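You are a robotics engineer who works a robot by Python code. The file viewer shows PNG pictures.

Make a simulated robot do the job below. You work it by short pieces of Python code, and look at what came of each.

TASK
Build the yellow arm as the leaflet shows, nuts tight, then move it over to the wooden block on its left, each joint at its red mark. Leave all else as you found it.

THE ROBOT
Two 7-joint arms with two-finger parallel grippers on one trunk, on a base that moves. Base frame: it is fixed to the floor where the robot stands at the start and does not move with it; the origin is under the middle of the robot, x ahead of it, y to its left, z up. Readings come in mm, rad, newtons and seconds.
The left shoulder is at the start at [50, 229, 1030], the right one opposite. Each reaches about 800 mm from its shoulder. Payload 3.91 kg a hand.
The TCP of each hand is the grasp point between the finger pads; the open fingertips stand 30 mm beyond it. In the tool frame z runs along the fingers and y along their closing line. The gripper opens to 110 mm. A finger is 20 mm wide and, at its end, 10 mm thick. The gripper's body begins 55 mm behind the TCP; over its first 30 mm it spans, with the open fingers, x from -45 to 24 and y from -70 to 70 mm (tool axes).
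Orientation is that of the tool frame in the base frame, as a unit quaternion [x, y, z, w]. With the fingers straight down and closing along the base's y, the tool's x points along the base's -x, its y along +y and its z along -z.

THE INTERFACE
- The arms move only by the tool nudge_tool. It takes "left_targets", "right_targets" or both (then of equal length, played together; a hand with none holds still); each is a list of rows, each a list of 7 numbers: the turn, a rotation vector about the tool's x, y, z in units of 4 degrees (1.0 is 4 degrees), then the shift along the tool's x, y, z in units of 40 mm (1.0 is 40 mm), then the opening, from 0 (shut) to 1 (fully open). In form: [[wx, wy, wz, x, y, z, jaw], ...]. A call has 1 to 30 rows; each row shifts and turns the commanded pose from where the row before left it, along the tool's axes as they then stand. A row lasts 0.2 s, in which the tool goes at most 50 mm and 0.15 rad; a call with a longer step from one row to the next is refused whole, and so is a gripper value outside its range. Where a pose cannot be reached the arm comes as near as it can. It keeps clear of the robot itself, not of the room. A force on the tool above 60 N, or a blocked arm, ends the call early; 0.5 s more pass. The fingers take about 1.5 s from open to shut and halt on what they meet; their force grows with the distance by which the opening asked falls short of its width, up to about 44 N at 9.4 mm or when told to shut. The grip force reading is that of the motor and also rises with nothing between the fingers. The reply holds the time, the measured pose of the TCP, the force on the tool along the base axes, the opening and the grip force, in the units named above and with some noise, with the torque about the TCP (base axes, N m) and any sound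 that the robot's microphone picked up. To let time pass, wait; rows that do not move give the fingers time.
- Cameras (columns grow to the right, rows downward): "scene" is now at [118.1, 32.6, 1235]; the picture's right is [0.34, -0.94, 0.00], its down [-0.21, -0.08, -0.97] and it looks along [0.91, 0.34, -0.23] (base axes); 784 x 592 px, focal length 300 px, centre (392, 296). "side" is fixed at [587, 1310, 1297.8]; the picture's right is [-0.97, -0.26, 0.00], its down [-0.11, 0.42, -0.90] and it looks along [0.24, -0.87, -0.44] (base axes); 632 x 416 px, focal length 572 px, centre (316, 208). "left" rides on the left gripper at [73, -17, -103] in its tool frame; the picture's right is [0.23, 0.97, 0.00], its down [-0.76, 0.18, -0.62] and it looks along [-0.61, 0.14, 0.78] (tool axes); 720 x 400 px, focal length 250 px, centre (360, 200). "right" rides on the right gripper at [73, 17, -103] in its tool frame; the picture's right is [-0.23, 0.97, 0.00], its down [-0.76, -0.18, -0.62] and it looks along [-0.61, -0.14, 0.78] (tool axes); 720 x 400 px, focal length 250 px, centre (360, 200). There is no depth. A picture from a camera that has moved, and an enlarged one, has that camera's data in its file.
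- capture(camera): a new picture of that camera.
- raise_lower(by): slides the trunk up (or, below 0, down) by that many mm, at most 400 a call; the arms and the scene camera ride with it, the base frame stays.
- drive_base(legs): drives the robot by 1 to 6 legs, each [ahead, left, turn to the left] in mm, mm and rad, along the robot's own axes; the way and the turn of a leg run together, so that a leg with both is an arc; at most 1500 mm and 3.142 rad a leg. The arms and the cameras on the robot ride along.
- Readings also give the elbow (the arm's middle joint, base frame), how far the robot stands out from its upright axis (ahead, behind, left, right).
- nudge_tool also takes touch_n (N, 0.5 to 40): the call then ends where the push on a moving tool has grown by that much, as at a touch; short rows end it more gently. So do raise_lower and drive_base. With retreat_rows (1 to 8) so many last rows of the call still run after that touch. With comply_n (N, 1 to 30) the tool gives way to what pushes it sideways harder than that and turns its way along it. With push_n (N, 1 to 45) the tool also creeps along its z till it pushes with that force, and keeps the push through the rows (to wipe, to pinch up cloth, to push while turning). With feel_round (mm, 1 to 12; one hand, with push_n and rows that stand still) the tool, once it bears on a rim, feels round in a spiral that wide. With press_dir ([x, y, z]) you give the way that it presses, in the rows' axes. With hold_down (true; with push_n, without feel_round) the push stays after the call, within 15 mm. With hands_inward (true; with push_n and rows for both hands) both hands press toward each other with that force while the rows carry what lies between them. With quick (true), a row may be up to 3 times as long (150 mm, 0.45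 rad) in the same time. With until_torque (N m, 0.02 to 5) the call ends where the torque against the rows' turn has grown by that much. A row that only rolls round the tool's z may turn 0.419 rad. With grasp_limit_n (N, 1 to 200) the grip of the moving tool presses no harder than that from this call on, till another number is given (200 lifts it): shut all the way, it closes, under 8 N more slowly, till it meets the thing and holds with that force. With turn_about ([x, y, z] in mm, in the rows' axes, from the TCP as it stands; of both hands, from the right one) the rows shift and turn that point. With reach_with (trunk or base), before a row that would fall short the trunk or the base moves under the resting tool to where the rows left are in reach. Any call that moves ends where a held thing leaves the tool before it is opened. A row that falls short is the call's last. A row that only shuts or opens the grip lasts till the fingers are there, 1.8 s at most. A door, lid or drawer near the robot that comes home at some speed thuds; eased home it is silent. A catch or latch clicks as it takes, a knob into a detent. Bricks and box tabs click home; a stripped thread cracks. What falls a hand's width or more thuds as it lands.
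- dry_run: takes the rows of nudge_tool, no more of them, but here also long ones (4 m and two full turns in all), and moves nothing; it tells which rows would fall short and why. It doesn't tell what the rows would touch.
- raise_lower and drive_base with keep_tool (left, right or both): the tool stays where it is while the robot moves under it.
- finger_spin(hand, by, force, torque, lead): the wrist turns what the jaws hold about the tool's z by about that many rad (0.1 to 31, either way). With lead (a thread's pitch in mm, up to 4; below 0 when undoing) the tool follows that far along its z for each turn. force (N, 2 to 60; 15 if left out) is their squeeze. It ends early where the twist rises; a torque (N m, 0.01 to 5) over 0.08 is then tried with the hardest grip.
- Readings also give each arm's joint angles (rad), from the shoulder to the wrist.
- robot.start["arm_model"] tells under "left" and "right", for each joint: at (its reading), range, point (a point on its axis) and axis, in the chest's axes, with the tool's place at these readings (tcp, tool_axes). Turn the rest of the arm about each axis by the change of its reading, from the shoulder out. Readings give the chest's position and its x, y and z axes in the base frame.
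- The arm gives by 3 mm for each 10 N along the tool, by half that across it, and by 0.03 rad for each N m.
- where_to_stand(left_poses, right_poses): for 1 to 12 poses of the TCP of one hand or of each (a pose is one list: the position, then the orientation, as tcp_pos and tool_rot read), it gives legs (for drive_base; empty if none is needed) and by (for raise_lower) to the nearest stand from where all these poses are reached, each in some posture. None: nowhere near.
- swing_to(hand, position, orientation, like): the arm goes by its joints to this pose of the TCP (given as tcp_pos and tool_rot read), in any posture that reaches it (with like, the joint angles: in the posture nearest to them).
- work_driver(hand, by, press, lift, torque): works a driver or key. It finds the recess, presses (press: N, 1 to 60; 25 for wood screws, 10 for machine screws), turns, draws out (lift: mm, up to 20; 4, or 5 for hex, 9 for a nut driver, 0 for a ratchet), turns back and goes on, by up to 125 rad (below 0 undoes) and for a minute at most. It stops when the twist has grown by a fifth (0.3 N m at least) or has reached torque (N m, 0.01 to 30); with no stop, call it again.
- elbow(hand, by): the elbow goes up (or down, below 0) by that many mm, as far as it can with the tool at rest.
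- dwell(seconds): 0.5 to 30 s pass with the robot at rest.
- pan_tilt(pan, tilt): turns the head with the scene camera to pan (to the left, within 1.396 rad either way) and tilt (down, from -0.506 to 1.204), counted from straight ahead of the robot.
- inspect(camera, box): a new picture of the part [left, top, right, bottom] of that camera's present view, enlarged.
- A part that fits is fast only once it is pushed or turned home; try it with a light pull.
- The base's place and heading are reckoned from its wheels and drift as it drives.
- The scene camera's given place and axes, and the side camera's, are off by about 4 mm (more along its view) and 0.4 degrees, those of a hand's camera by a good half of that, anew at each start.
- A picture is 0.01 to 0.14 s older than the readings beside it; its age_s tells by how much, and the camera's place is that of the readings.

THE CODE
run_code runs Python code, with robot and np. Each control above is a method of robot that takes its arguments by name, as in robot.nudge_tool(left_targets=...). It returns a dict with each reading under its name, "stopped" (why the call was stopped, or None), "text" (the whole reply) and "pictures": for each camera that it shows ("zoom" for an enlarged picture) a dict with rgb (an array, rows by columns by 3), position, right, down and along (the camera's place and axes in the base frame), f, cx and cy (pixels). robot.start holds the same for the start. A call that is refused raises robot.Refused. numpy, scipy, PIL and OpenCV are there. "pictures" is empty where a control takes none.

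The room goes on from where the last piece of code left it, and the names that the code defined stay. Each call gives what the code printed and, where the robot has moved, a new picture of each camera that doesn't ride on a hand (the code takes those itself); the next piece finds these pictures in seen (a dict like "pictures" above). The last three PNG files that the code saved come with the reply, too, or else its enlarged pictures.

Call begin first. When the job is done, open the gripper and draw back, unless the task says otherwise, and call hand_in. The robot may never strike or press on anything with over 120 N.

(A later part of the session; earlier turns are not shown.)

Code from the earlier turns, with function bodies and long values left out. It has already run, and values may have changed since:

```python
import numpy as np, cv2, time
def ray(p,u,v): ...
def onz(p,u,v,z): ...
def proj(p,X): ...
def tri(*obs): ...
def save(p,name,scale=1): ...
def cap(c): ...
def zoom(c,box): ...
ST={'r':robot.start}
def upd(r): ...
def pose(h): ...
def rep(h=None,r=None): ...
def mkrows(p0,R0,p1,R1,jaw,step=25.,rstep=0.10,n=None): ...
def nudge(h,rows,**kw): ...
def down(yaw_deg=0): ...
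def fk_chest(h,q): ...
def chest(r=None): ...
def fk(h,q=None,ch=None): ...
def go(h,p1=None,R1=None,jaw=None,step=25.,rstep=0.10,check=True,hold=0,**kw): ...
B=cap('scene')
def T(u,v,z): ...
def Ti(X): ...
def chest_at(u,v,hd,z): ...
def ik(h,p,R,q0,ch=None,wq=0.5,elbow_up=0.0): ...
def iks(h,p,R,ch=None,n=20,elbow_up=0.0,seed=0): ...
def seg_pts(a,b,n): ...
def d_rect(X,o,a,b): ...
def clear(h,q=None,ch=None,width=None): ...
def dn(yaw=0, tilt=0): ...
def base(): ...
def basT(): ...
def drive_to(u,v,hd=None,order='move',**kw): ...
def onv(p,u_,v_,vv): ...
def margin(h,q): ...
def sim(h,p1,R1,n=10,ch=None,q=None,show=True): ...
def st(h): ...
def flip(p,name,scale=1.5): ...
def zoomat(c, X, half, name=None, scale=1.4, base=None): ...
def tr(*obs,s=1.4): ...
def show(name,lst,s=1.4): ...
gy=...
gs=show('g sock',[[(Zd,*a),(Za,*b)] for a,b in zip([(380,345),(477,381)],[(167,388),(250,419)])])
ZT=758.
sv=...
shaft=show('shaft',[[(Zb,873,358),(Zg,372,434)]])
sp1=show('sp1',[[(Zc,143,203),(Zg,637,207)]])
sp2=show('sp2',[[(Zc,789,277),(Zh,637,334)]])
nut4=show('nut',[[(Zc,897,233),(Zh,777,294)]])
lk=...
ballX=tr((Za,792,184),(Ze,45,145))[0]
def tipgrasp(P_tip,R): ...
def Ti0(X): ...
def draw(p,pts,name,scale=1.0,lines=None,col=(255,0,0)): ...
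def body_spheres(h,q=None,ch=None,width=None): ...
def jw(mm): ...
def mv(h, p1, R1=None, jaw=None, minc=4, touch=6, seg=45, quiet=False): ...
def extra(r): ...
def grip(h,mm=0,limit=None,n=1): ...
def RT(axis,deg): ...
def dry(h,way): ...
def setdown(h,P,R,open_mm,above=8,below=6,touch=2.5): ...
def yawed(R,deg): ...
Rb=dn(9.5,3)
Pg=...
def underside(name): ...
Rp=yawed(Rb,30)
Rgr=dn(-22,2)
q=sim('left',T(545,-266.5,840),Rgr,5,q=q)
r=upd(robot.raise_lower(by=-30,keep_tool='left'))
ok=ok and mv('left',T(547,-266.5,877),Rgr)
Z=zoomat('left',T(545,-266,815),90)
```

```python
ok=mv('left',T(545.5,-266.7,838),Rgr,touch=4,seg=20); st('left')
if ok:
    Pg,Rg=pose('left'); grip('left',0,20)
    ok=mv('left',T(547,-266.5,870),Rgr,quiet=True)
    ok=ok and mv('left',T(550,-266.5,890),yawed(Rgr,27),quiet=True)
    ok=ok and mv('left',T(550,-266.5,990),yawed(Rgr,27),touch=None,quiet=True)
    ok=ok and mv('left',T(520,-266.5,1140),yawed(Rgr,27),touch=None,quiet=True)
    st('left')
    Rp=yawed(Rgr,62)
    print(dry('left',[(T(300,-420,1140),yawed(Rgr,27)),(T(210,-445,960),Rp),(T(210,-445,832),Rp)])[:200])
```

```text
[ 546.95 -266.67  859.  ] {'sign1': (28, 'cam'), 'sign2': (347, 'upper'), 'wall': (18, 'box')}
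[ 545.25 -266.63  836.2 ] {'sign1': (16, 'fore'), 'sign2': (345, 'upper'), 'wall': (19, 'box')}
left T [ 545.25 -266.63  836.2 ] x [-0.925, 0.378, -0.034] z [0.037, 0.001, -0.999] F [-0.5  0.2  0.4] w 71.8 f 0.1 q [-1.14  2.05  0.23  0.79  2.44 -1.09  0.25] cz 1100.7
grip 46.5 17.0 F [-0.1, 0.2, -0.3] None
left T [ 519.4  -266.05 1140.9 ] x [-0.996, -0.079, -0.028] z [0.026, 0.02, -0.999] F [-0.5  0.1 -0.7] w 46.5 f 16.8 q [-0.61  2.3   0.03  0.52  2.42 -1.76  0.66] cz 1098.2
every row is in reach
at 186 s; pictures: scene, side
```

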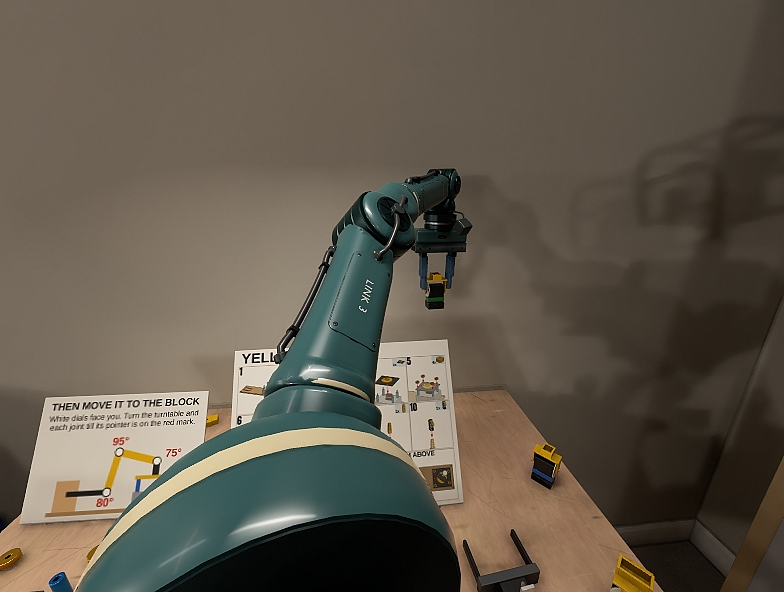

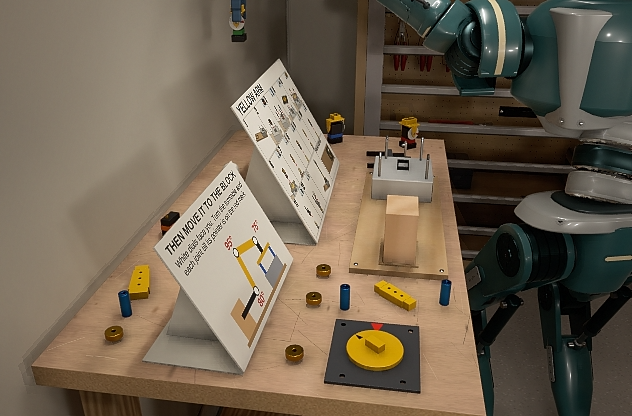

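```python
underside('a')
r=go('left',T(300,-420,1140),yawed(Rgr,27))
r=go('left',T(210,-445,960),Rp); print(clear('left'))
ok=setdown('left',T(210,-445,Pg[2]+1),Rp,70)
if ok:
    p,R=pose('left'); go('left',p+[0,0,110])
    save(cap('left'),'b',1.4)
    r=go('left',T(300,-400,1110),dn(30),jaw=jw(60))
    r=go('left',T(520,-130,1100),dn(30)); st('left')
    r=upd(robot.elbow(hand='left',by=100)); extra(r); st('left')
    Rball=dn(30,-6)
    q=sim('left',T(535,-130,900),dn(30,-2),3)
    q=sim('left',ballX+[0,0,-7]-Rball.apply([0,0,30]),Rball,4,q=q)
```

```text
{'sign1': (210, 'finger'), 'sign2': (446, 'upper'), 'wall': (320, 'upper')}
  >> stopped in row 7 (left hand): the force on the tool changed by as much as was asked; the commanded pose now lies on the row's line, as far along as the tool got
STOPPED stopped in row 7 (left hand): the force on the tool changed by as much as was asked; the commanded pose now lies on the row's line, as far along as the tool got
touch at [ 211.22 -446.22  837.  ] [0.3, 0.2, 0.0]
left T [ 211.22 -446.22  837.  ] x [-0.766, -0.642, -0.028] z [0.012, 0.029, -1.0] F [0.3 0.  0.2] w 69.5 f 0.1 q [-1.04  2.47  0.47  1.61  2.07 -0.91  2.51] cz 1099.3
left T [ 519.12 -129.34 1099.9 ] x [-0.865, -0.501, -0.003] z [0.005, -0.003, -1.0] F [ 0.4  0.3 -0.7] w 59.9 f 0.0 q [ 0.28  1.95 -0.23  1.02  1.85 -1.81  1.2 ] cz 1101.5
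left T [ 519.29 -129.76 1099.8 ] x [-0.865, -0.501, -0.005] z [0.007, -0.003, -1.0] F [-0.7 -0.5  0.1] w 59.9 f 0.1 q [-0.16  2.39 -0.82  1.01  2.78 -1.43  0.85] cz 1099.0
1 [-0.19  2.31 -0.82  1.1   2.77 -1.29  0.87] 0.0 0.0 {'sign1': (70, 'finger'), 'sign2': (316, 'finger'), 'wall': (31, 'body')}
2 [-0.26  2.21 -0.8   1.12  2.75 -1.16  0.87] 0.0 0.0 {'sign1': (46, 'cam'), 'sign2': (296, 'body'), 'wall': (25, 'body')}
3 [-0.38  2.09 -0.72  1.09  2.72 -1.07  0.88] 0.0 0.0 {'sign1': (24, 'cam'), 'sign2': (287, 'body'), 'wall': (18, 'body')}
1 [-0.43  2.05 -0.68  1.09  2.71 -1.05  0.88] 0.0 0.0 {'sign1': (31, 'cam'), 'sign2': (285, 'body'), 'wall': (20, 'body')}
2 [-0.48  2.01 -0.63  1.07  2.7  -1.03  0.88] 0.0 0.0 {'sign1': (41, 'cam'), 'sign2': (285, 'body'), 'wall': (22, 'body')}
3 [-0.56  1.96 -0.56  1.05  2.69 -1.02  0.89] 0.0 0.0 {'sign1': (25, 'fore'), 'sign2': (285, 'body'), 'wall': (23, 'body')}
4 [-0.65  1.92 -0.47  1.02  2.67 -1.01  0.89] 0.0 0.0 {'sign1': (8, 'fore'), 'sign2': (287, 'body'), 'wall': (25, 'body')}
at 216 s; pictures: scene, side, a.png, b.png
```

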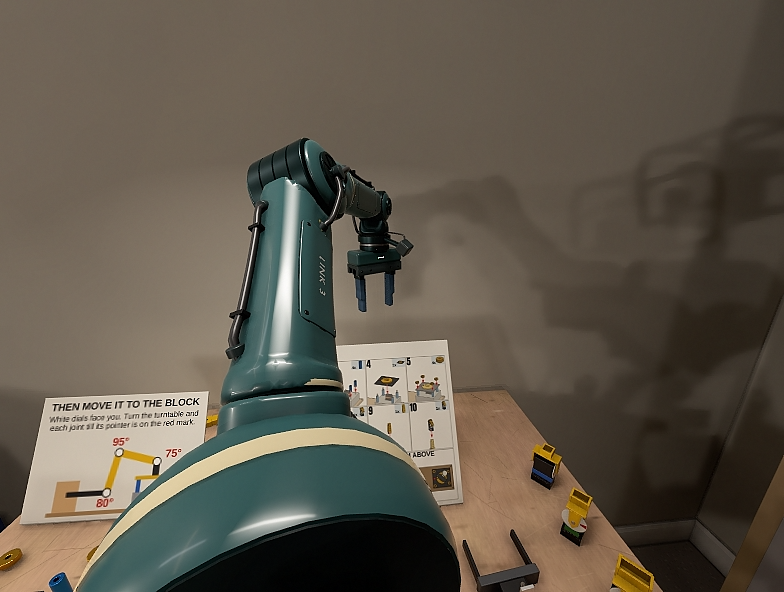

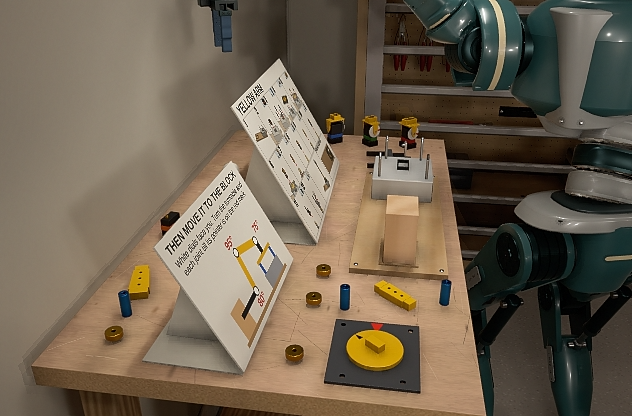

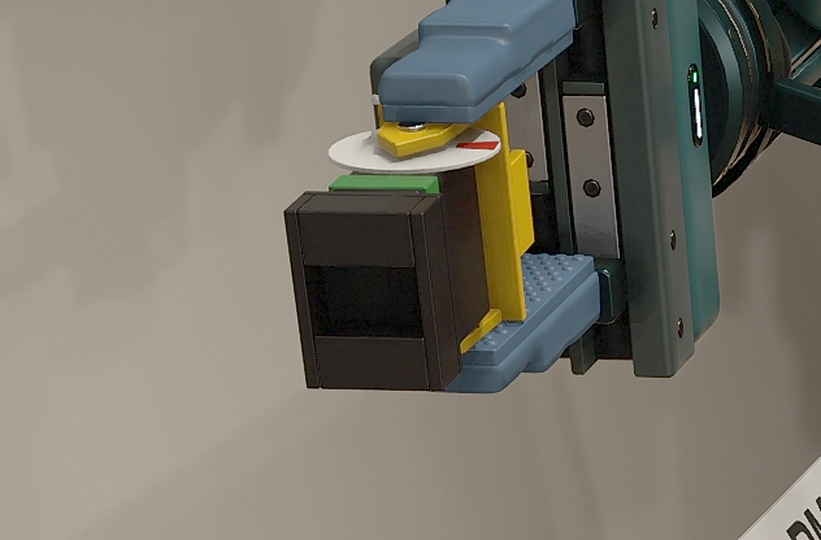

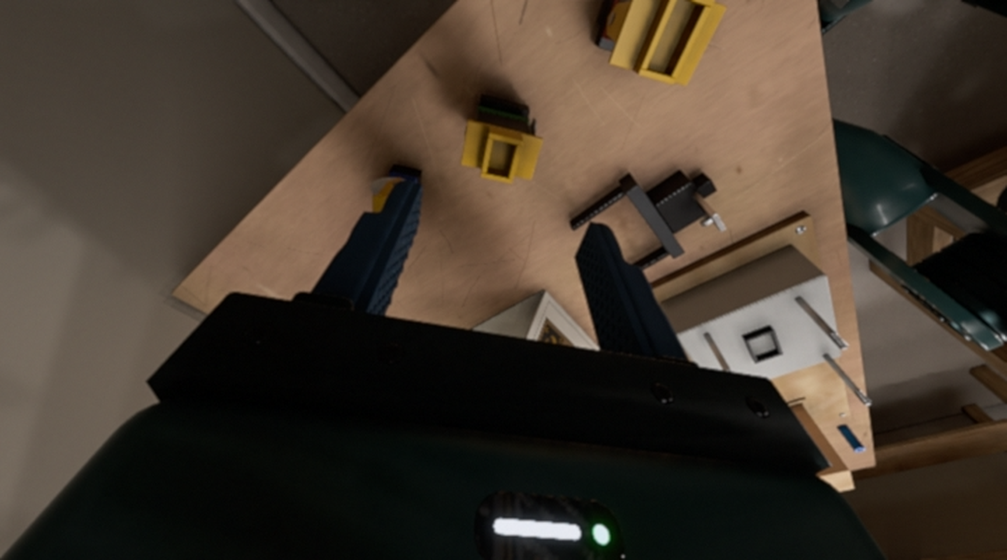

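```python
bu,bv,bh=basT()
for cz in (1100,1150,1200):
  for yaw,tilt in ((30,-6),(30,-9),(10,-9),(10,-11)):
    R=dn(yaw,tilt); ch=chest_at(bu,bv,bh,cz)
    q2,e,er=ik('left',ballX+[0,0,-7]-R.apply([0,0,30]),R,q,ch,wq=1.0,elbow_up=0.02)
    c=clear('left',q2,ch,60); print(cz,yaw,tilt,q2,round(e,1),c['sign1'],c['wall'])
```

```text
1100 30 -6 [-0.77  1.98 -0.49  1.01  2.85 -0.99  0.8 ] 0.1 (9, 'fore') (25, 'body')
1100 30 -9 [-0.86  1.95 -0.39  0.91  2.85 -1.09  0.79] 0.2 (9, 'fore') (17, 'wrist')
1100 10 -9 [-0.86  1.95 -0.39  0.91  2.85 -1.09  0.44] 0.2 (9, 'fore') (17, 'wrist')
1100 10 -11 [-0.94  1.94 -0.31  0.85  2.85 -1.16  0.43] 0.2 (8, 'fore') (10, 'wrist')
1150 30 -6 [-1.09  1.92 -0.21  0.91  2.85 -0.95  0.79] 0.2 (14, 'fore') (25, 'body')
1150 30 -9 [-1.14  1.85 -0.02  0.85  2.7  -1.05  0.84] 3.4 (13, 'fore') (21, 'wrist')
1150 10 -9 [-1.14  1.85 -0.02  0.85  2.7  -1.05  0.49] 3.4 (13, 'fore') (21, 'wrist')
1150 10 -11 [-1.14  1.85 -0.01  0.84  2.7  -1.09  0.48] 8.4 (15, 'fore') (19, 'wrist')
1200 30 -6 [-1.14  1.8  -0.    0.99  2.59 -0.85  0.91] 20.5 (19, 'fore') (42, 'body')
1200 30 -9 [-1.14  1.8  -0.    0.97  2.62 -0.9   0.89] 27.3 (23, 'fore') (42, 'body')
1200 10 -9 [-1.14  1.8  -0.    0.97  2.62 -0.9   0.54] 27.3 (23, 'cam') (45, 'wrist')
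1200 10 -11 [-1.14  1.8  -0.    0.96  2.64 -0.93  0.52] 31.9 (21, 'cam') (43, 'wrist')
at 216 s; pictures: none, as the robot has not moved
```

```python
r=upd(robot.raise_lower(by=45,keep_tool='left')); extra(r); print(r['stopped']); st('left')
Rball=dn(25,-6)
ok=mv('left',T(535,-130,1000),dn(28,-2),touch=None,quiet=True)
ok=ok and mv('left',T(533,-130,895),dn(28,-3),quiet=True)
r=upd(robot.elbow(hand='left',by=20)); extra(r)
Pb=ballX+[0,0,-7]-Rball.apply([0,0,30])
ok=ok and mv('left',Pb-Rball.apply([0,0,35]),Rball); st('left')
Z=zoomat('left',ballX,90)
draw(Z,[ballX],'a',1.4)
z=zoom('side',[170,20,330,180]); save(z,'b',1.4)
q=sim('left',Pb,Rball,2)
```

```text
None
left T [ 519.82 -129.4  1098.9 ] x [-0.865, -0.501, -0.003] z [0.005, -0.003, -1.0] F [-0.2  0.8  0. ] w 59.9 f 0.1 q [-0.16  2.36 -0.84  1.11  2.77 -1.31  0.87] cz 1143.0
[ 529.89 -129.05  868.4 ] {'sign1': (32, 'cam'), 'sign2': (284, 'body'), 'wall': (23, 'body')}
[ 525.71 -131.    843.5 ] {'sign1': (35, 'fore'), 'sign2': (286, 'body'), 'wall': (23, 'wristj')}
left T [ 525.71 -131.    843.5 ] x [-0.9, -0.426, 0.093] z [-0.101, -0.004, -0.995] F [ 0.4  0.1 -0.7] w 59.9 f 0.0 q [-0.59  1.8  -0.33  0.99  2.42 -1.08  0.9 ] cz 1141.5
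1 [-0.72  1.78 -0.21  0.97  2.42 -1.05  0.9 ] 0.0 0.0 {'sign1': (22, 'fore'), 'sign2': (283, 'fore'), 'wall': (25, 'wristj')}
2 [-0.89  1.78 -0.09  0.95  2.45 -1.02  0.88] 0.0 0.0 {'sign1': (10, 'fore'), 'sign2': (280, 'fore'), 'wall': (27, 'wristj')}
at 230 s; pictures: scene, side, a.png, b.png
```

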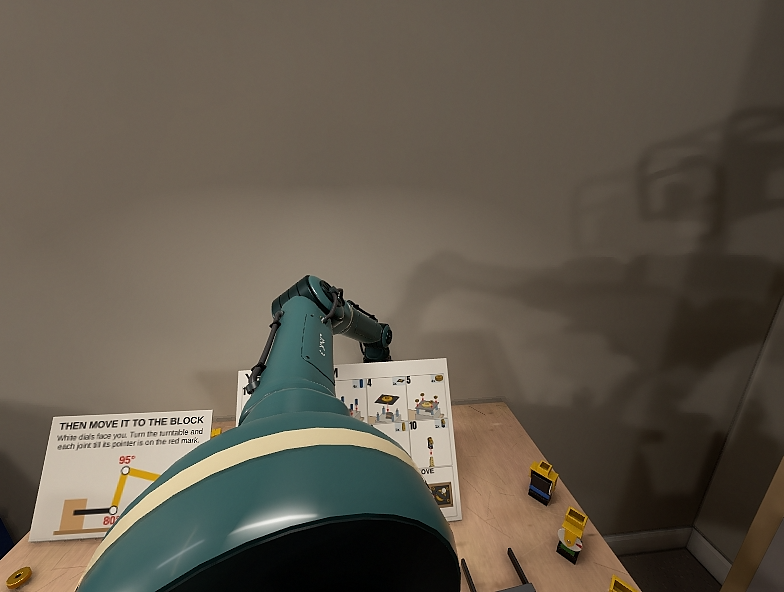

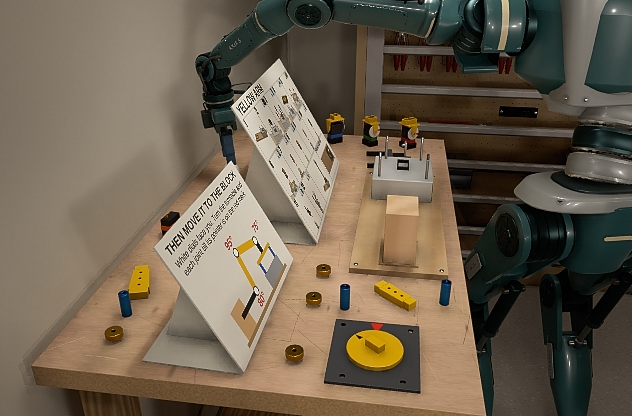

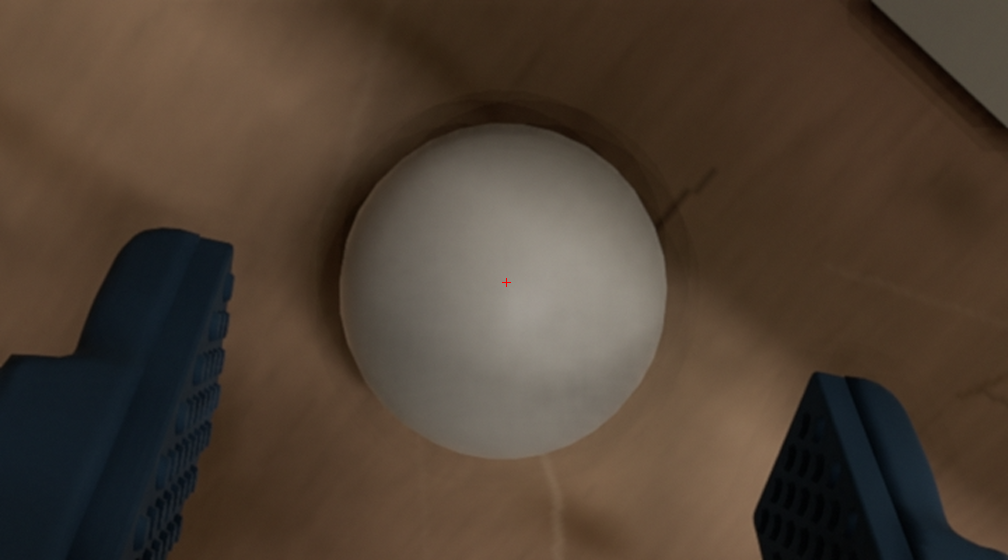

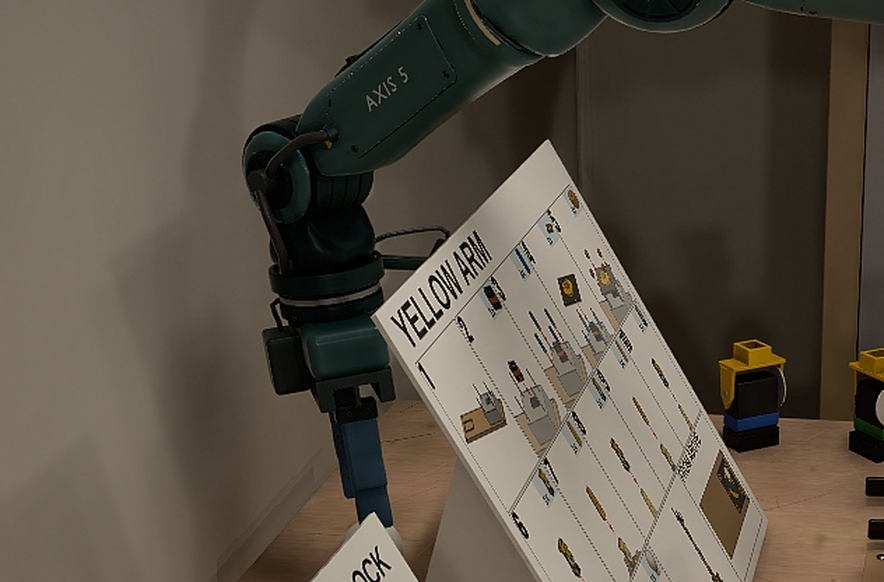

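```python
ok=mv('left',Pb,Rball,touch=4,seg=18); st('left')
if ok:
    Pg,Rg=pose('left'); grip('left',0,10)
    save(cap('left'),'a',1.4)
    ok=mv('left',Pb-Rball.apply([0,0,35]),Rball,quiet=True)
    ok=ok and mv('left',T(533,-130,895),Rball,quiet=True)
    ok=ok and mv('left',T(528,-130,1000),Rball,touch=None,quiet=True)
    ok=ok and mv('left',T(510,-130,1130),Rball,touch=None,quiet=True)
    st('left')
```

```text
[ 524.33 -129.48  831.1 ] {'sign1': (25, 'fore'), 'sign2': (282, 'fore'), 'wall': (24, 'wristj')}
[ 522.1  -129.69  818.9 ] {'sign1': (17, 'fore'), 'sign2': (279, 'fore'), 'wall': (25, 'wristj')}
[ 521.21 -128.41  807.4 ] {'sign1': (10, 'fore'), 'sign2': (277, 'fore'), 'wall': (26, 'wristj')}
left T [ 521.21 -128.41  807.4 ] x [-0.902, -0.421, 0.095] z [-0.106, 0.004, -0.994] F [-0.1  0.4 -0.6] w 59.9 f 0.1 q [-0.9   1.76 -0.04  0.94  2.4  -1.04  0.89] cz 1141.5
grip 38.6 9.6 F [-0.8, 0.9, -0.1] None
left T [ 506.86 -131.92 1130.3 ] x [-0.902, -0.421, 0.096] z [-0.105, -0.0, -0.994] F [ 0.5 -0.6  0.7] w 38.6 f 9.4 q [ 0.    2.19 -0.55  0.98  2.42 -1.63  0.94] cz 1143.7
at 247 s; pictures: scene, side, a.png
```

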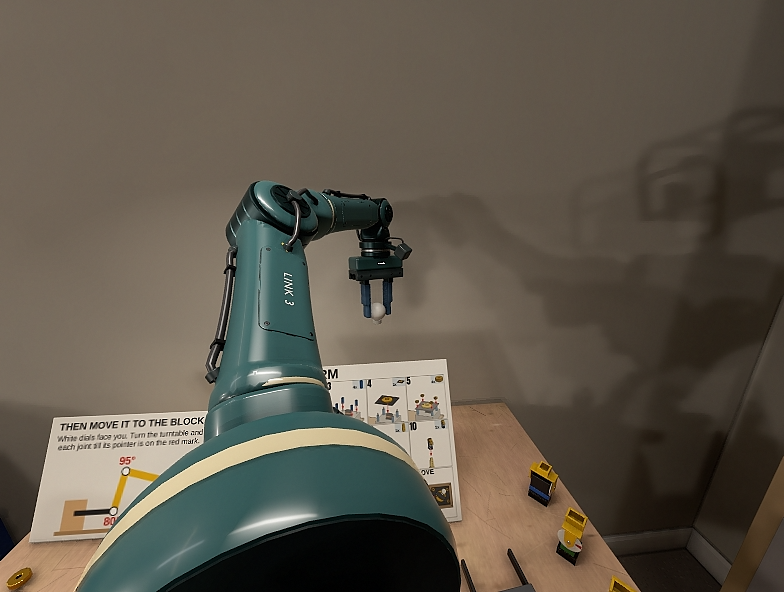

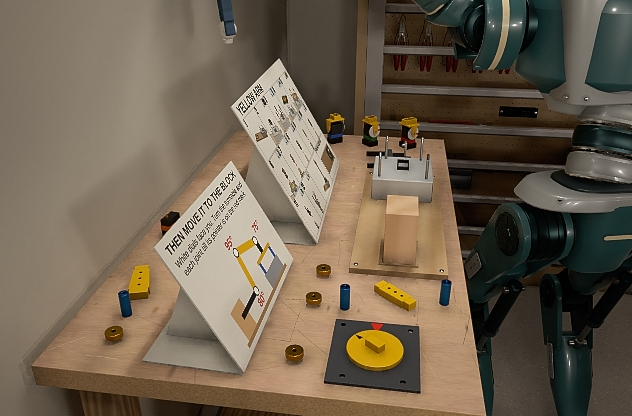

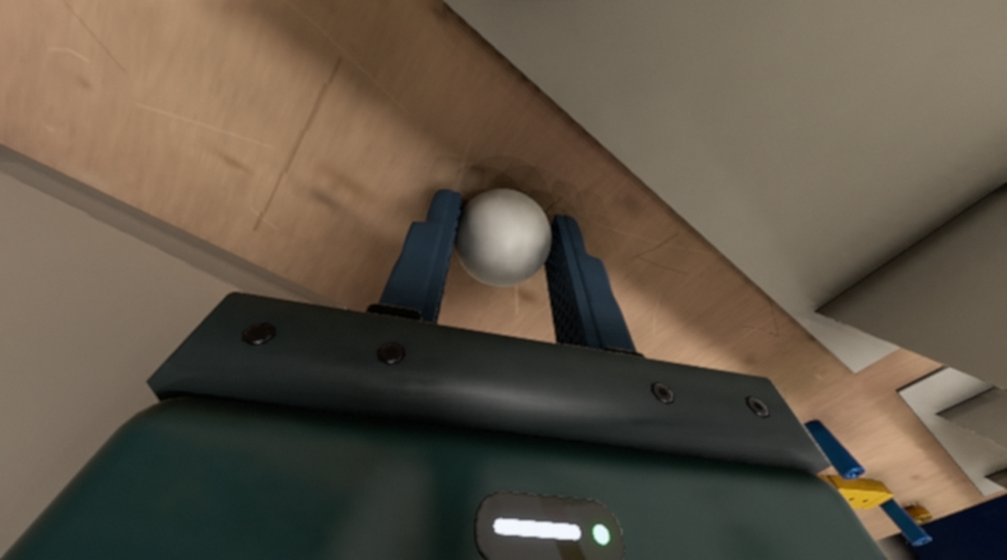

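```python
r=go('left',T(450,40,1110),yawed(Rball,25))
p,R=pose('left')
z=zoomat('side',p+R.apply([0,0,30]),53,'b',1.3)
z=zoomat('scene',p+R.apply([0,0,30]),60,'c',1.0)
underside('a')
Rp=Rball
print(dry('left',[(T(330,-380,1140),Rp),(T(300,-355,960),Rp),(T(300,-355,800),Rp)])[:200])
```

```text
every row is in reach
at 258 s; pictures: scene, side, b.png, c.png, a.png
```

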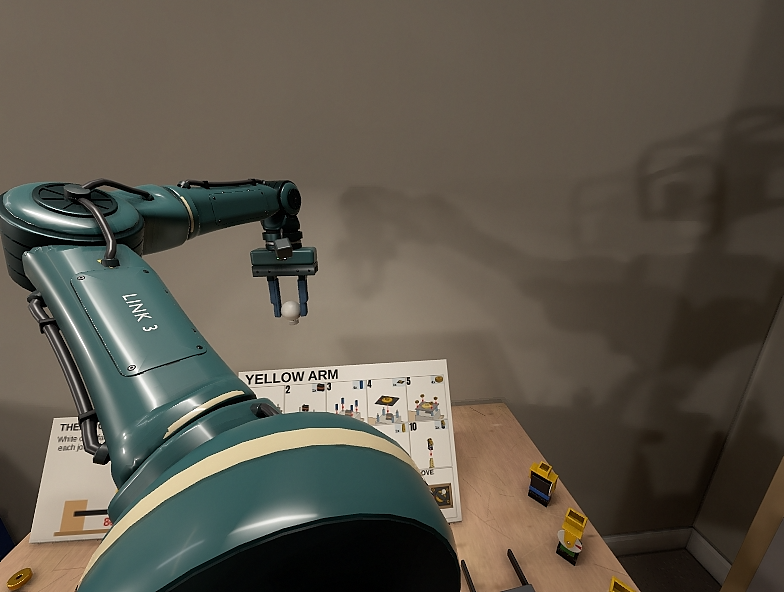

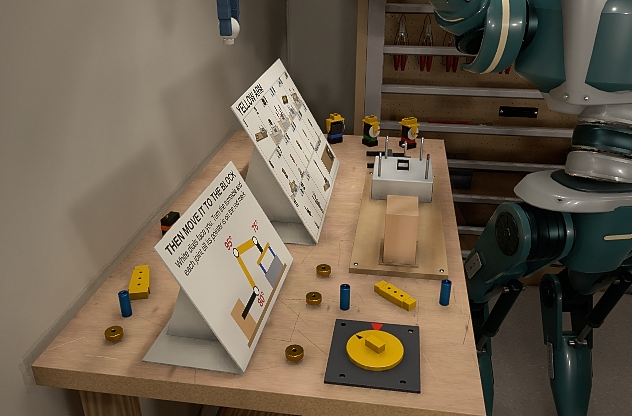

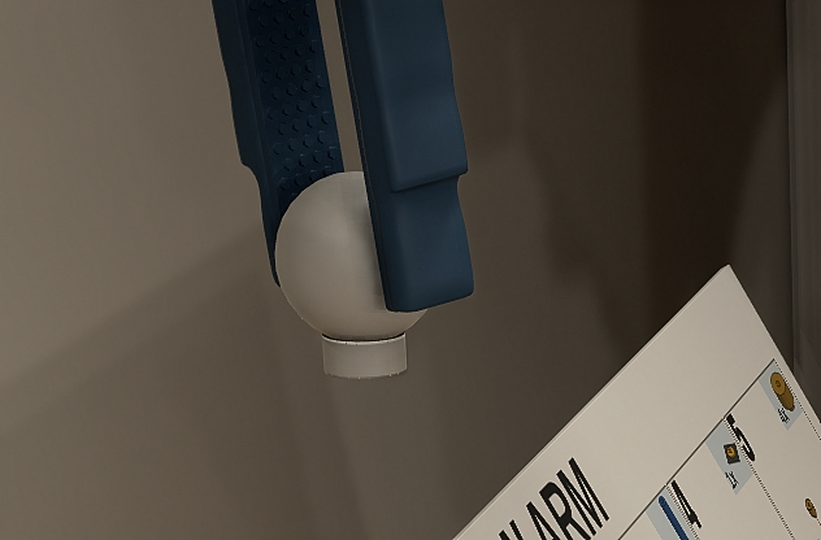

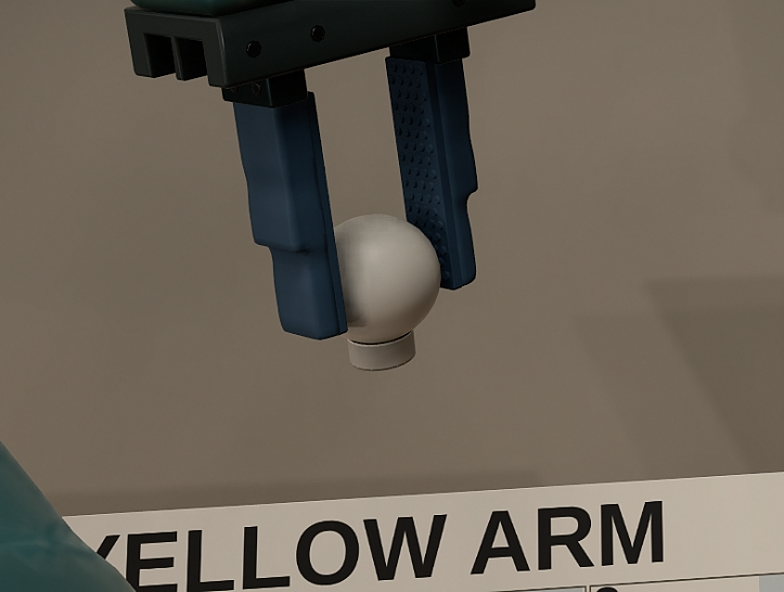

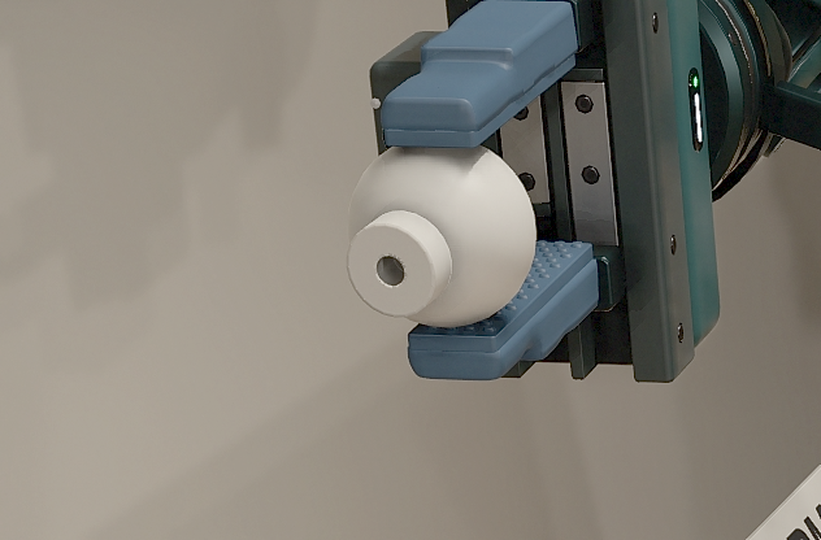

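```python
r=go('left',T(330,-370,1140),Rp)
r=go('left',T(295,-358,960),Rp); print(clear('left'))
ok=mv('left',T(295,-358,830),Rp,touch=None,quiet=True); print(clear('left'))
ok=ok and setdown('left',T(295,-358,Pg[2]),Rp,58,touch=2)
if ok:
    p,R=pose('left'); go('left',p-R.apply([0,0,50]),step=12); go('left',p-R.apply([0,0,130]))
    save(cap('left'),'b',1.4)
```

```text
{'sign1': (93, 'box'), 'sign2': (418, 'upper'), 'wall': (244, 'wristj')}
{'sign1': (49, 'body'), 'sign2': (415, 'upper'), 'wall': (244, 'wristj')}
  >> stopped in row 7 (left hand): the force on the tool changed by as much as was asked; the commanded pose now lies on the row's line, as far along as the tool got
STOPPED stopped in row 7 (left hand): the force on the tool changed by as much as was asked; the commanded pose now lies on the row's line, as far along as the tool got
touch at [ 294.67 -359.04  807.9 ] [0.1, -0.1, 0.4]
left T [ 294.67 -359.04  807.9 ] x [-0.901, -0.424, 0.094] z [-0.103, -0.0, -0.995] F [ 0.3 -0.2  0.8] w 58.2 f 0.0 q [-1.08  2.2   0.28  1.58  2.14 -0.74  1.87] cz 1144.0
at 273 s; pictures: scene, side, b.png
```

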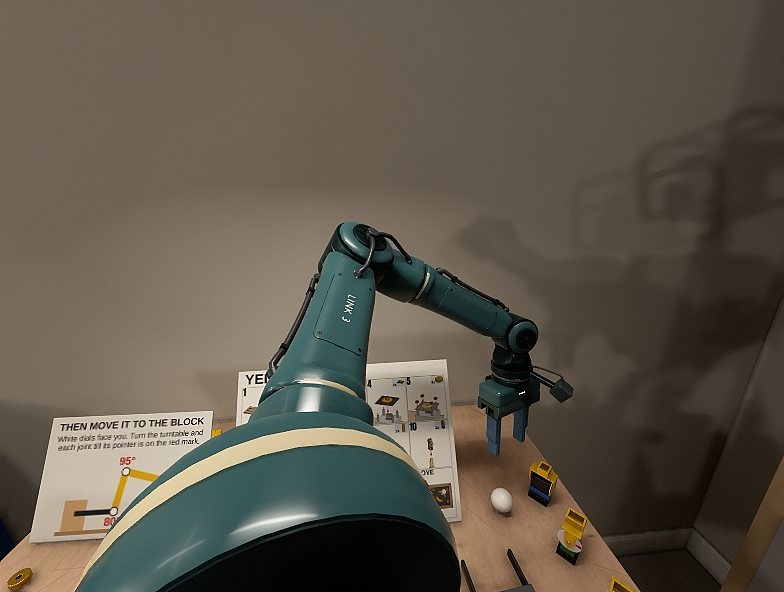

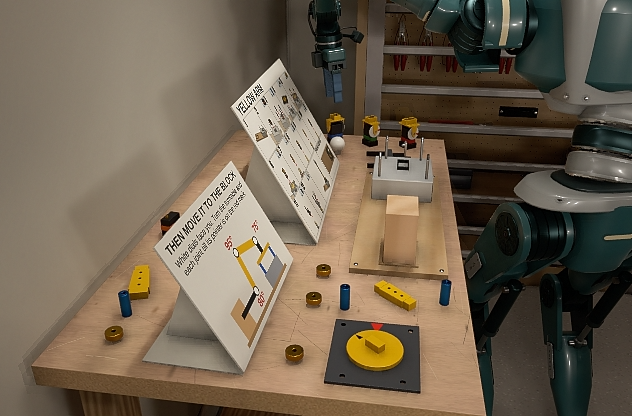

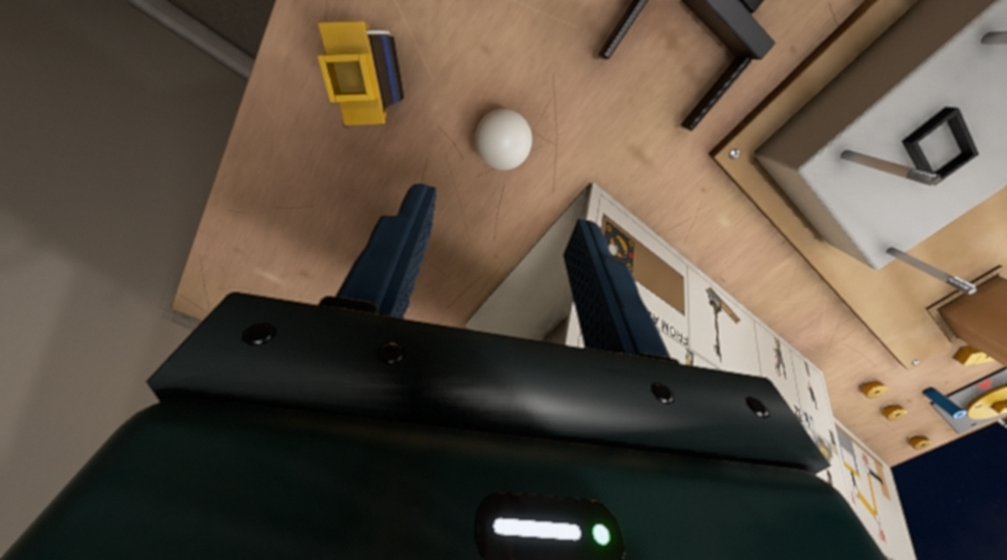

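```python
r=go('left',T(330,-340,1130),dn(0))
r=go('left',T(470,-60,1130),dn(-10),jaw=jw(60))
r=upd(robot.raise_lower(by=30)); 
drive_to(-231,90)
st('left')
L4=cap('left'); save(L4,'a',1.4)
```

```text
base [-229.    85.2  -73.8] out [477.0, 295.0, 722.0, 493.0] stopped None
left T [ 469.92   97.01 1160.6 ] x [-0.986, 0.166, 0.002] z [-0.002, -0.002, -1.0] F [-0.4  0.6  0.3] w 60.5 f 0.0 q [ 0.82  2.13 -0.77  1.37  1.92 -1.76  0.54] cz 1171.3
at 281 s; pictures: scene, side, a.png
```

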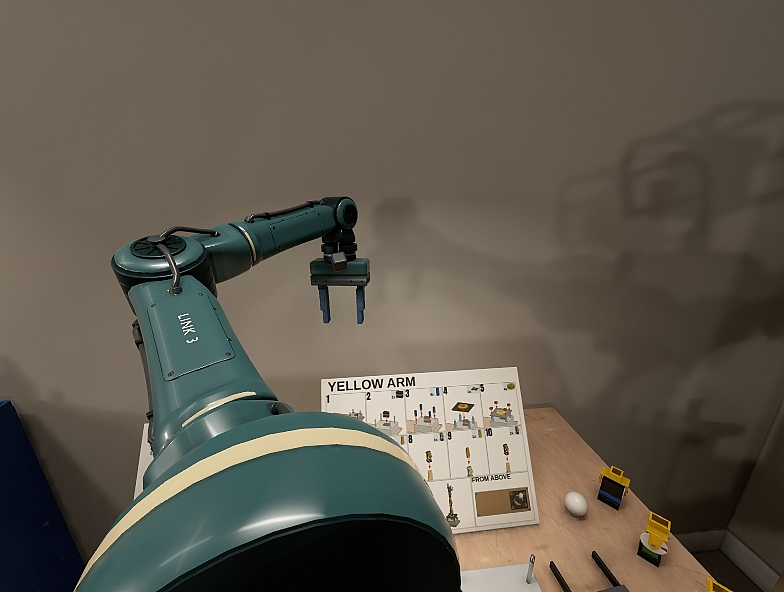

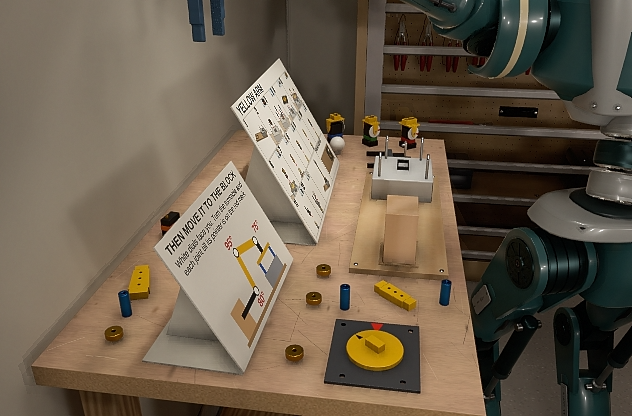

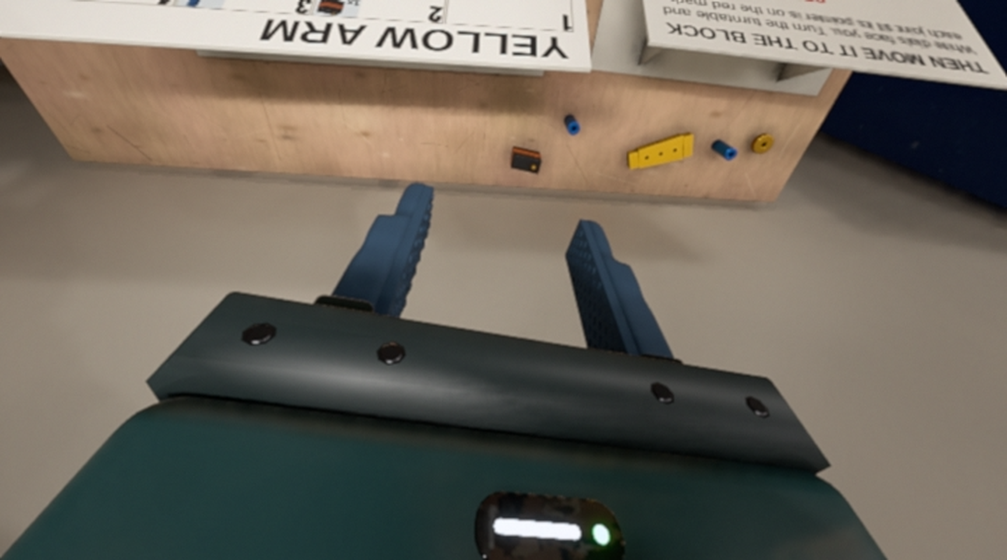

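```python
print('bottle',Ti(onz(B,205,350,758)),Ti(onz(B,205,350,900)),'edge',Ti(onz(B,198,375,758)),Ti(onz(B,198,375,900)))
drive_to(-231,215)
r=go('left',T(500,260,1090),dn(-10)); st('left')
L5=cap('left'); save(L5,'a',1.4)
Zi=zoomat('left',T(540,165,780),70,base=L5); draw(Zi,list(sv)+list(sp1)+list(shaft),'b',1.4)
Zj=zoomat('left',T(535,385,780),85,base=L5); draw(Zj,list(lk)+list(sp2)+list(nut4),'c',1.4)
```

```text
bottle [-776.19  599.04  758.  ] [-680.14  466.54  900.  ] edge [-765.93  510.49  758.  ] [-672.02  396.39  900.  ]
base [-232.6  214.1  -73.4] out [478.0, 295.0, 722.0, 493.0] stopped None
left T [ 500.37  258.82 1088.3 ] x [-0.984, 0.175, 0.006] z [-0.006, -0.003, -1.0] F [ 0.5  0.2 -0.2] w 60.5 f 0.1 q [ 0.92  2.09 -1.04  1.3   1.89 -1.6   0.41] cz 1171.9
at 284 s; pictures: scene, side, a.png, b.png, c.png
```

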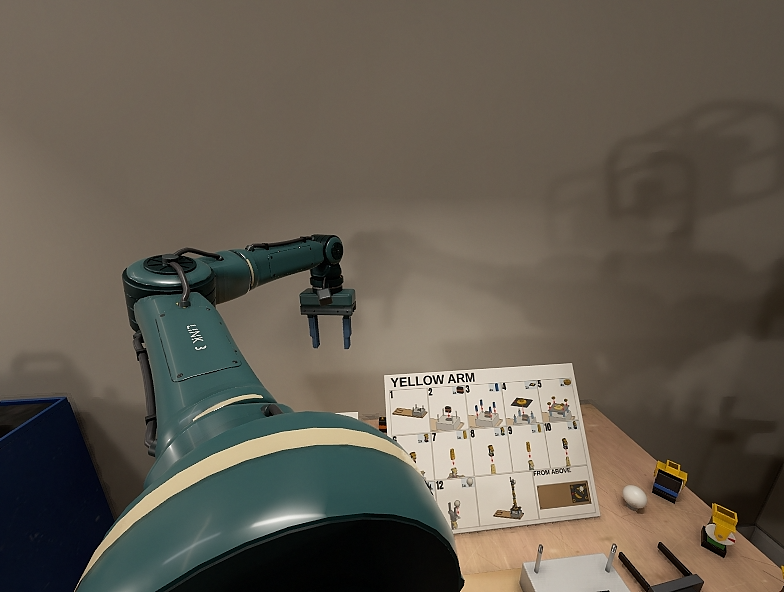

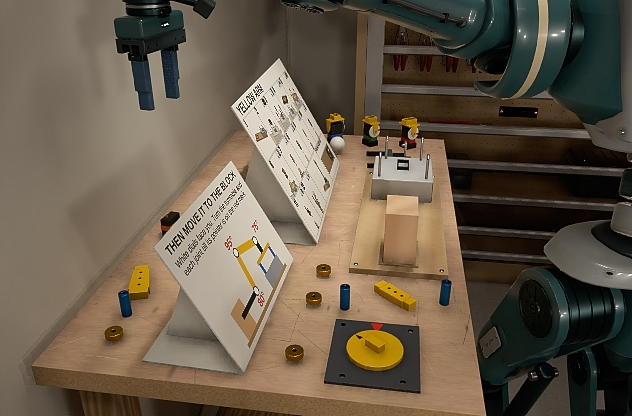

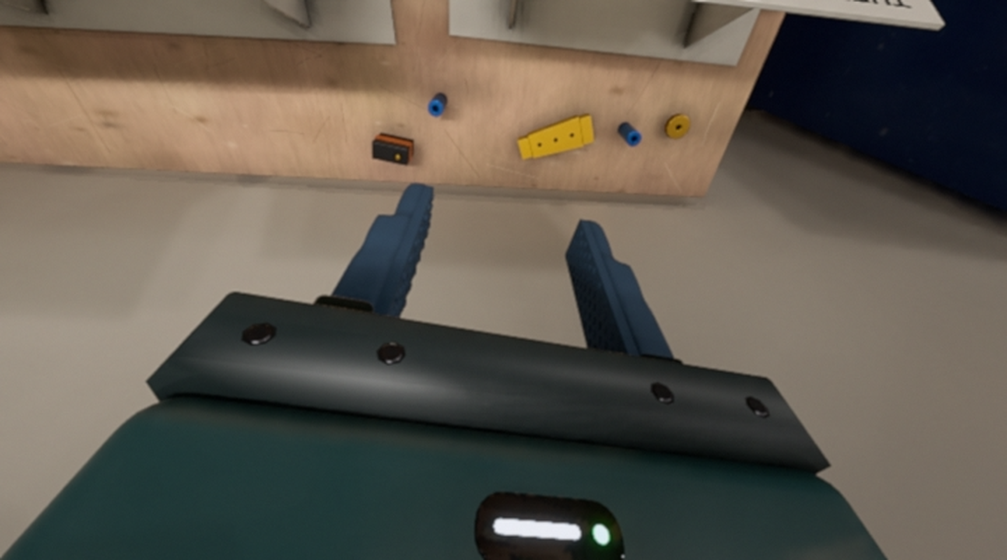

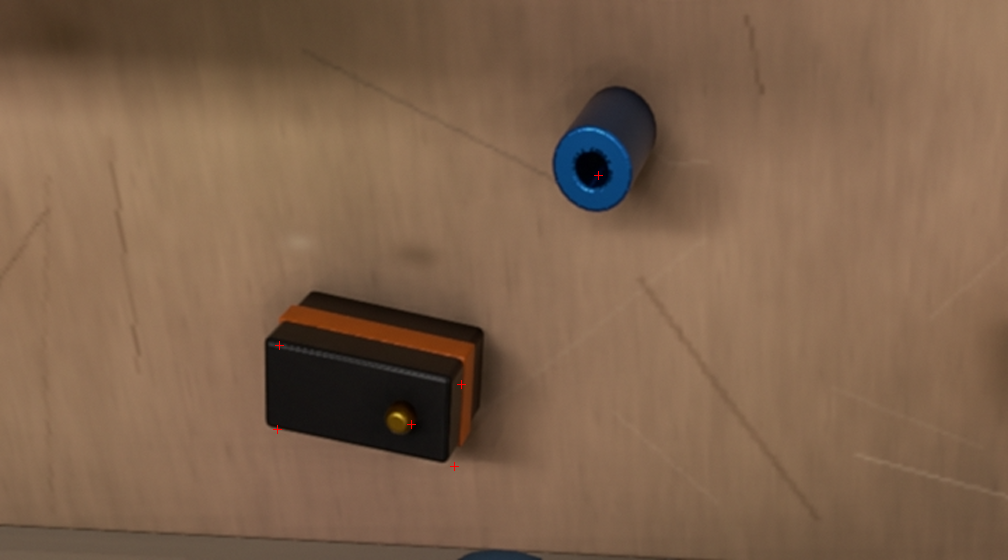

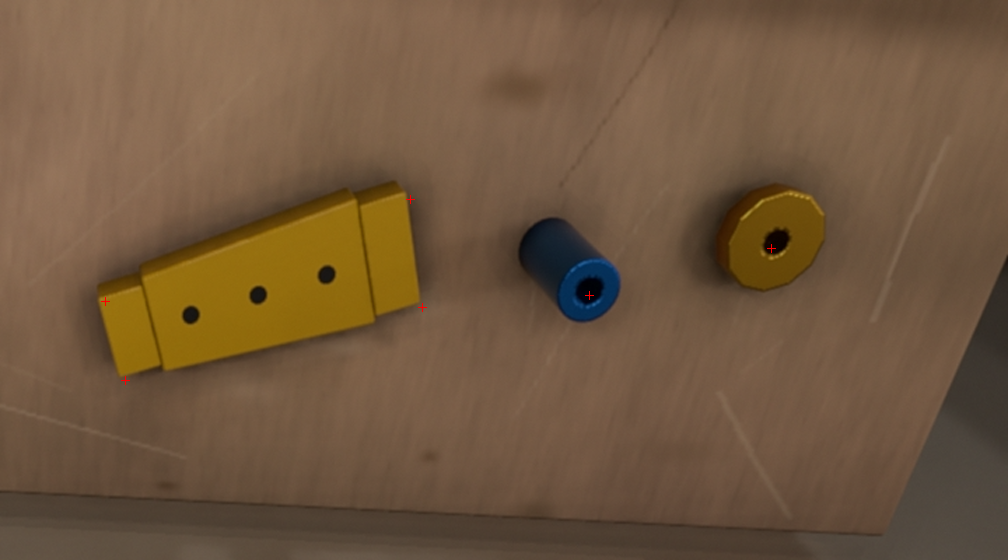

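```python
def pz(Z,pts,z,s=1.4): return np.array([onz(Z,u/s,v/s,z) for u,v in pts])
svn=pz(Zi,[(267,341),(450,378),(446,461),(266,426)],795); print(Ti(svn.mean(0)))
sp1n=pz(Zi,[(592,168)],800)[0]; sp2n=pz(Zj,[(590,290)],800)[0]; nutn=pz(Zj,[(777,242)],774)[0]; lkn=pz(Zj,[(98,297),(406,193),(419,303),(121,377)],772.5)
print(Ti(sp1n),Ti(sp2n),Ti(nutn),Ti(lkn.mean(0)))
print('sign2 top',Ti(pz(L5,[(941,28),(720,3)],948)), 'edge',Ti(pz(L5,[(0,163),(706,196)],ZT)))
q0=np.array(ST['r']['left_joint angles']); bu,bv,bh=basT()
G={'servo':(svn.mean(0)+[-2,0,-14],-9.5,3),'sp1':(sp1n+[0,0,-16],-60,0),'link':(lkn.mean(0)+[0,0,-11],19,0),'sp2':(sp2n+[0,0,-16],-30,0),'nut':(nutn+[0,0,-13],-40,0)}
for n,(P,yaw,tilt) in G.items():
    for cz in (1110,1170):
        R=dn(yaw,tilt); ch=chest_at(bu,bv,bh,cz)
        q,e,er=ik('left',tipgrasp(P,R),R,[0.4,1.8,-1.3,0.9,2.4,-1,0],ch,wq=0.5,elbow_up=0.01)
        c=clear('left',q,ch,60)
        print(n,cz,q,round(e,1),c)
```

```text
[562.64 133.88 795.  ]
[511.53 189.25 800.  ] [530.71 401.98 800.  ] [522.89 458.2  774.  ] [544.01 321.61 772.5 ]
sign2 top [[422.16 501.7  948.  ]
 [417.74 372.73 948.  ]] edge [[ 612.26 -367.1   758.  ]
 [ 609.22  531.95  758.  ]]
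servo 1110 [ 1.99  1.47 -2.56  0.89  1.95 -1.12  0.45] 0.0 {'sign1': (14, 'fore'), 'sign2': (70, 'fore'), 'wall': (7, 'box')}
servo 1170 [ 1.6   1.32 -2.56  0.76  2.35 -0.93  0.3 ] 0.0 {'sign1': (15, 'fore'), 'sign2': (72, 'cam'), 'wall': (7, 'box')}
sp1 1110 [-0.55  2.02 -0.76  1.22  2.85 -0.76 -0.79] 0.0 {'sign1': (29, 'fore'), 'sign2': (15, 'cam'), 'wall': (29, 'body')}
sp1 1170 [-0.86  1.92 -0.49  1.12  2.85 -0.7  -0.8 ] 0.0 {'sign1': (31, 'fore'), 'sign2': (15, 'cam'), 'wall': (29, 'body')}
link 1110 [-0.11  1.78 -1.22  0.91  2.85 -0.89  0.3 ] 0.0 {'sign1': (130, 'fore'), 'sign2': (42, 'cam'), 'wall': (18, 'box')}
link 1170 [ 0.12  1.59 -1.35  0.76  2.7  -0.88  0.34] 0.1 {'sign1': (131, 'cam'), 'sign2': (42, 'cam'), 'wall': (18, 'box')}
sp2 1110 [ 0.46  1.84 -1.81  0.9   2.85 -0.94 -0.7 ] 0.0 {'sign1': (196, 'fore'), 'sign2': (11, 'cam'), 'wall': (26, 'body')}
sp2 1170 [ 0.94  1.7  -2.29  0.77  2.85 -0.9  -0.72] 0.1 {'sign1': (195, 'fore'), 'sign2': (11, 'cam'), 'wall': (26, 'body')}
nut 1110 [ 1.    1.82 -2.34  0.74  2.85 -0.98 -1.  ] 0.1 {'sign1': (229, 'fore'), 'sign2': (20, 'cam'), 'wall': (27, 'body')}
nut 1170 [ 1.18  1.78 -2.56  0.81  2.85 -0.83 -0.97] 19.3 {'sign1': (230, 'fore'), 'sign2': (2, 'cam'), 'wall': (41, 'body')}
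at 284 s; pictures: none, as the robot has not moved
```

```python
r=upd(robot.raise_lower(by=-55,keep_tool='left')); extra(r); print(r['stopped'])
Rs=dn(-9.5,3); Ps=tipgrasp(svn.mean(0)+[-2,0,-14],Rs)
r=go('left',T(550,136,1080),Rs,jaw=jw(62))
r=upd(robot.elbow(hand='left',by=60)); extra(r); st('left')
ok=mv('left',T(556,136,990),Rs,touch=None,quiet=True)
ok=ok and mv('left',Ps-Rs.apply([0,0,32]),Rs); st('left')
Z=zoomat('left',svn.mean(0),90); draw(Z,list(svn),'a',1.4)
q=sim('left',Ps,Rs,2)
```

```text
None
left T [ 548.74  137.81 1080.7 ] x [-0.985, 0.166, -0.054] z [0.055, 0.003, -0.998] F [-0.2 -0.2 -0.2] w 62.3 f 0.1 q [-0.08  2.09 -0.4   0.92  2.24 -1.5   0.37] cz 1117.2
[555.02 134.87 953.8 ] {'sign1': (27, 'cam'), 'sign2': (121, 'cam'), 'wall': (11, 'box')}
[556.86 136.52 916.1 ] {'sign1': (12, 'cam'), 'sign2': (95, 'cam'), 'wall': (10, 'box')}
[556.23 133.77 881.5 ] {'sign1': (24, 'cam'), 'sign2': (76, 'cam'), 'wall': (10, 'box')}
[557.18 133.19 842.3 ] {'sign1': (31, 'fore'), 'sign2': (68, 'cam'), 'wall': (8, 'box')}
left T [557.18 133.19 842.3 ] x [-0.985, 0.166, -0.044] z [0.044, -0.004, -0.999] F [-0.4 -0.3  0.2] w 62.3 f 0.1 q [-0.56  1.72 -0.07  0.95  2.06 -1.12  0.44] cz 1114.0
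1 [-0.72  1.74  0.02  0.93  2.12 -1.07  0.42] 0.0 0.0 {'sign1': (22, 'fore'), 'sign2': (69, 'cam'), 'wall': (8, 'box')}
2 [-0.89  1.76  0.09  0.91  2.19 -1.02  0.39] 0.0 0.0 {'sign1': (15, 'fore'), 'sign2': (72, 'cam'), 'wall': (7, 'box')}
at 299 s; pictures: scene, side, a.png
```

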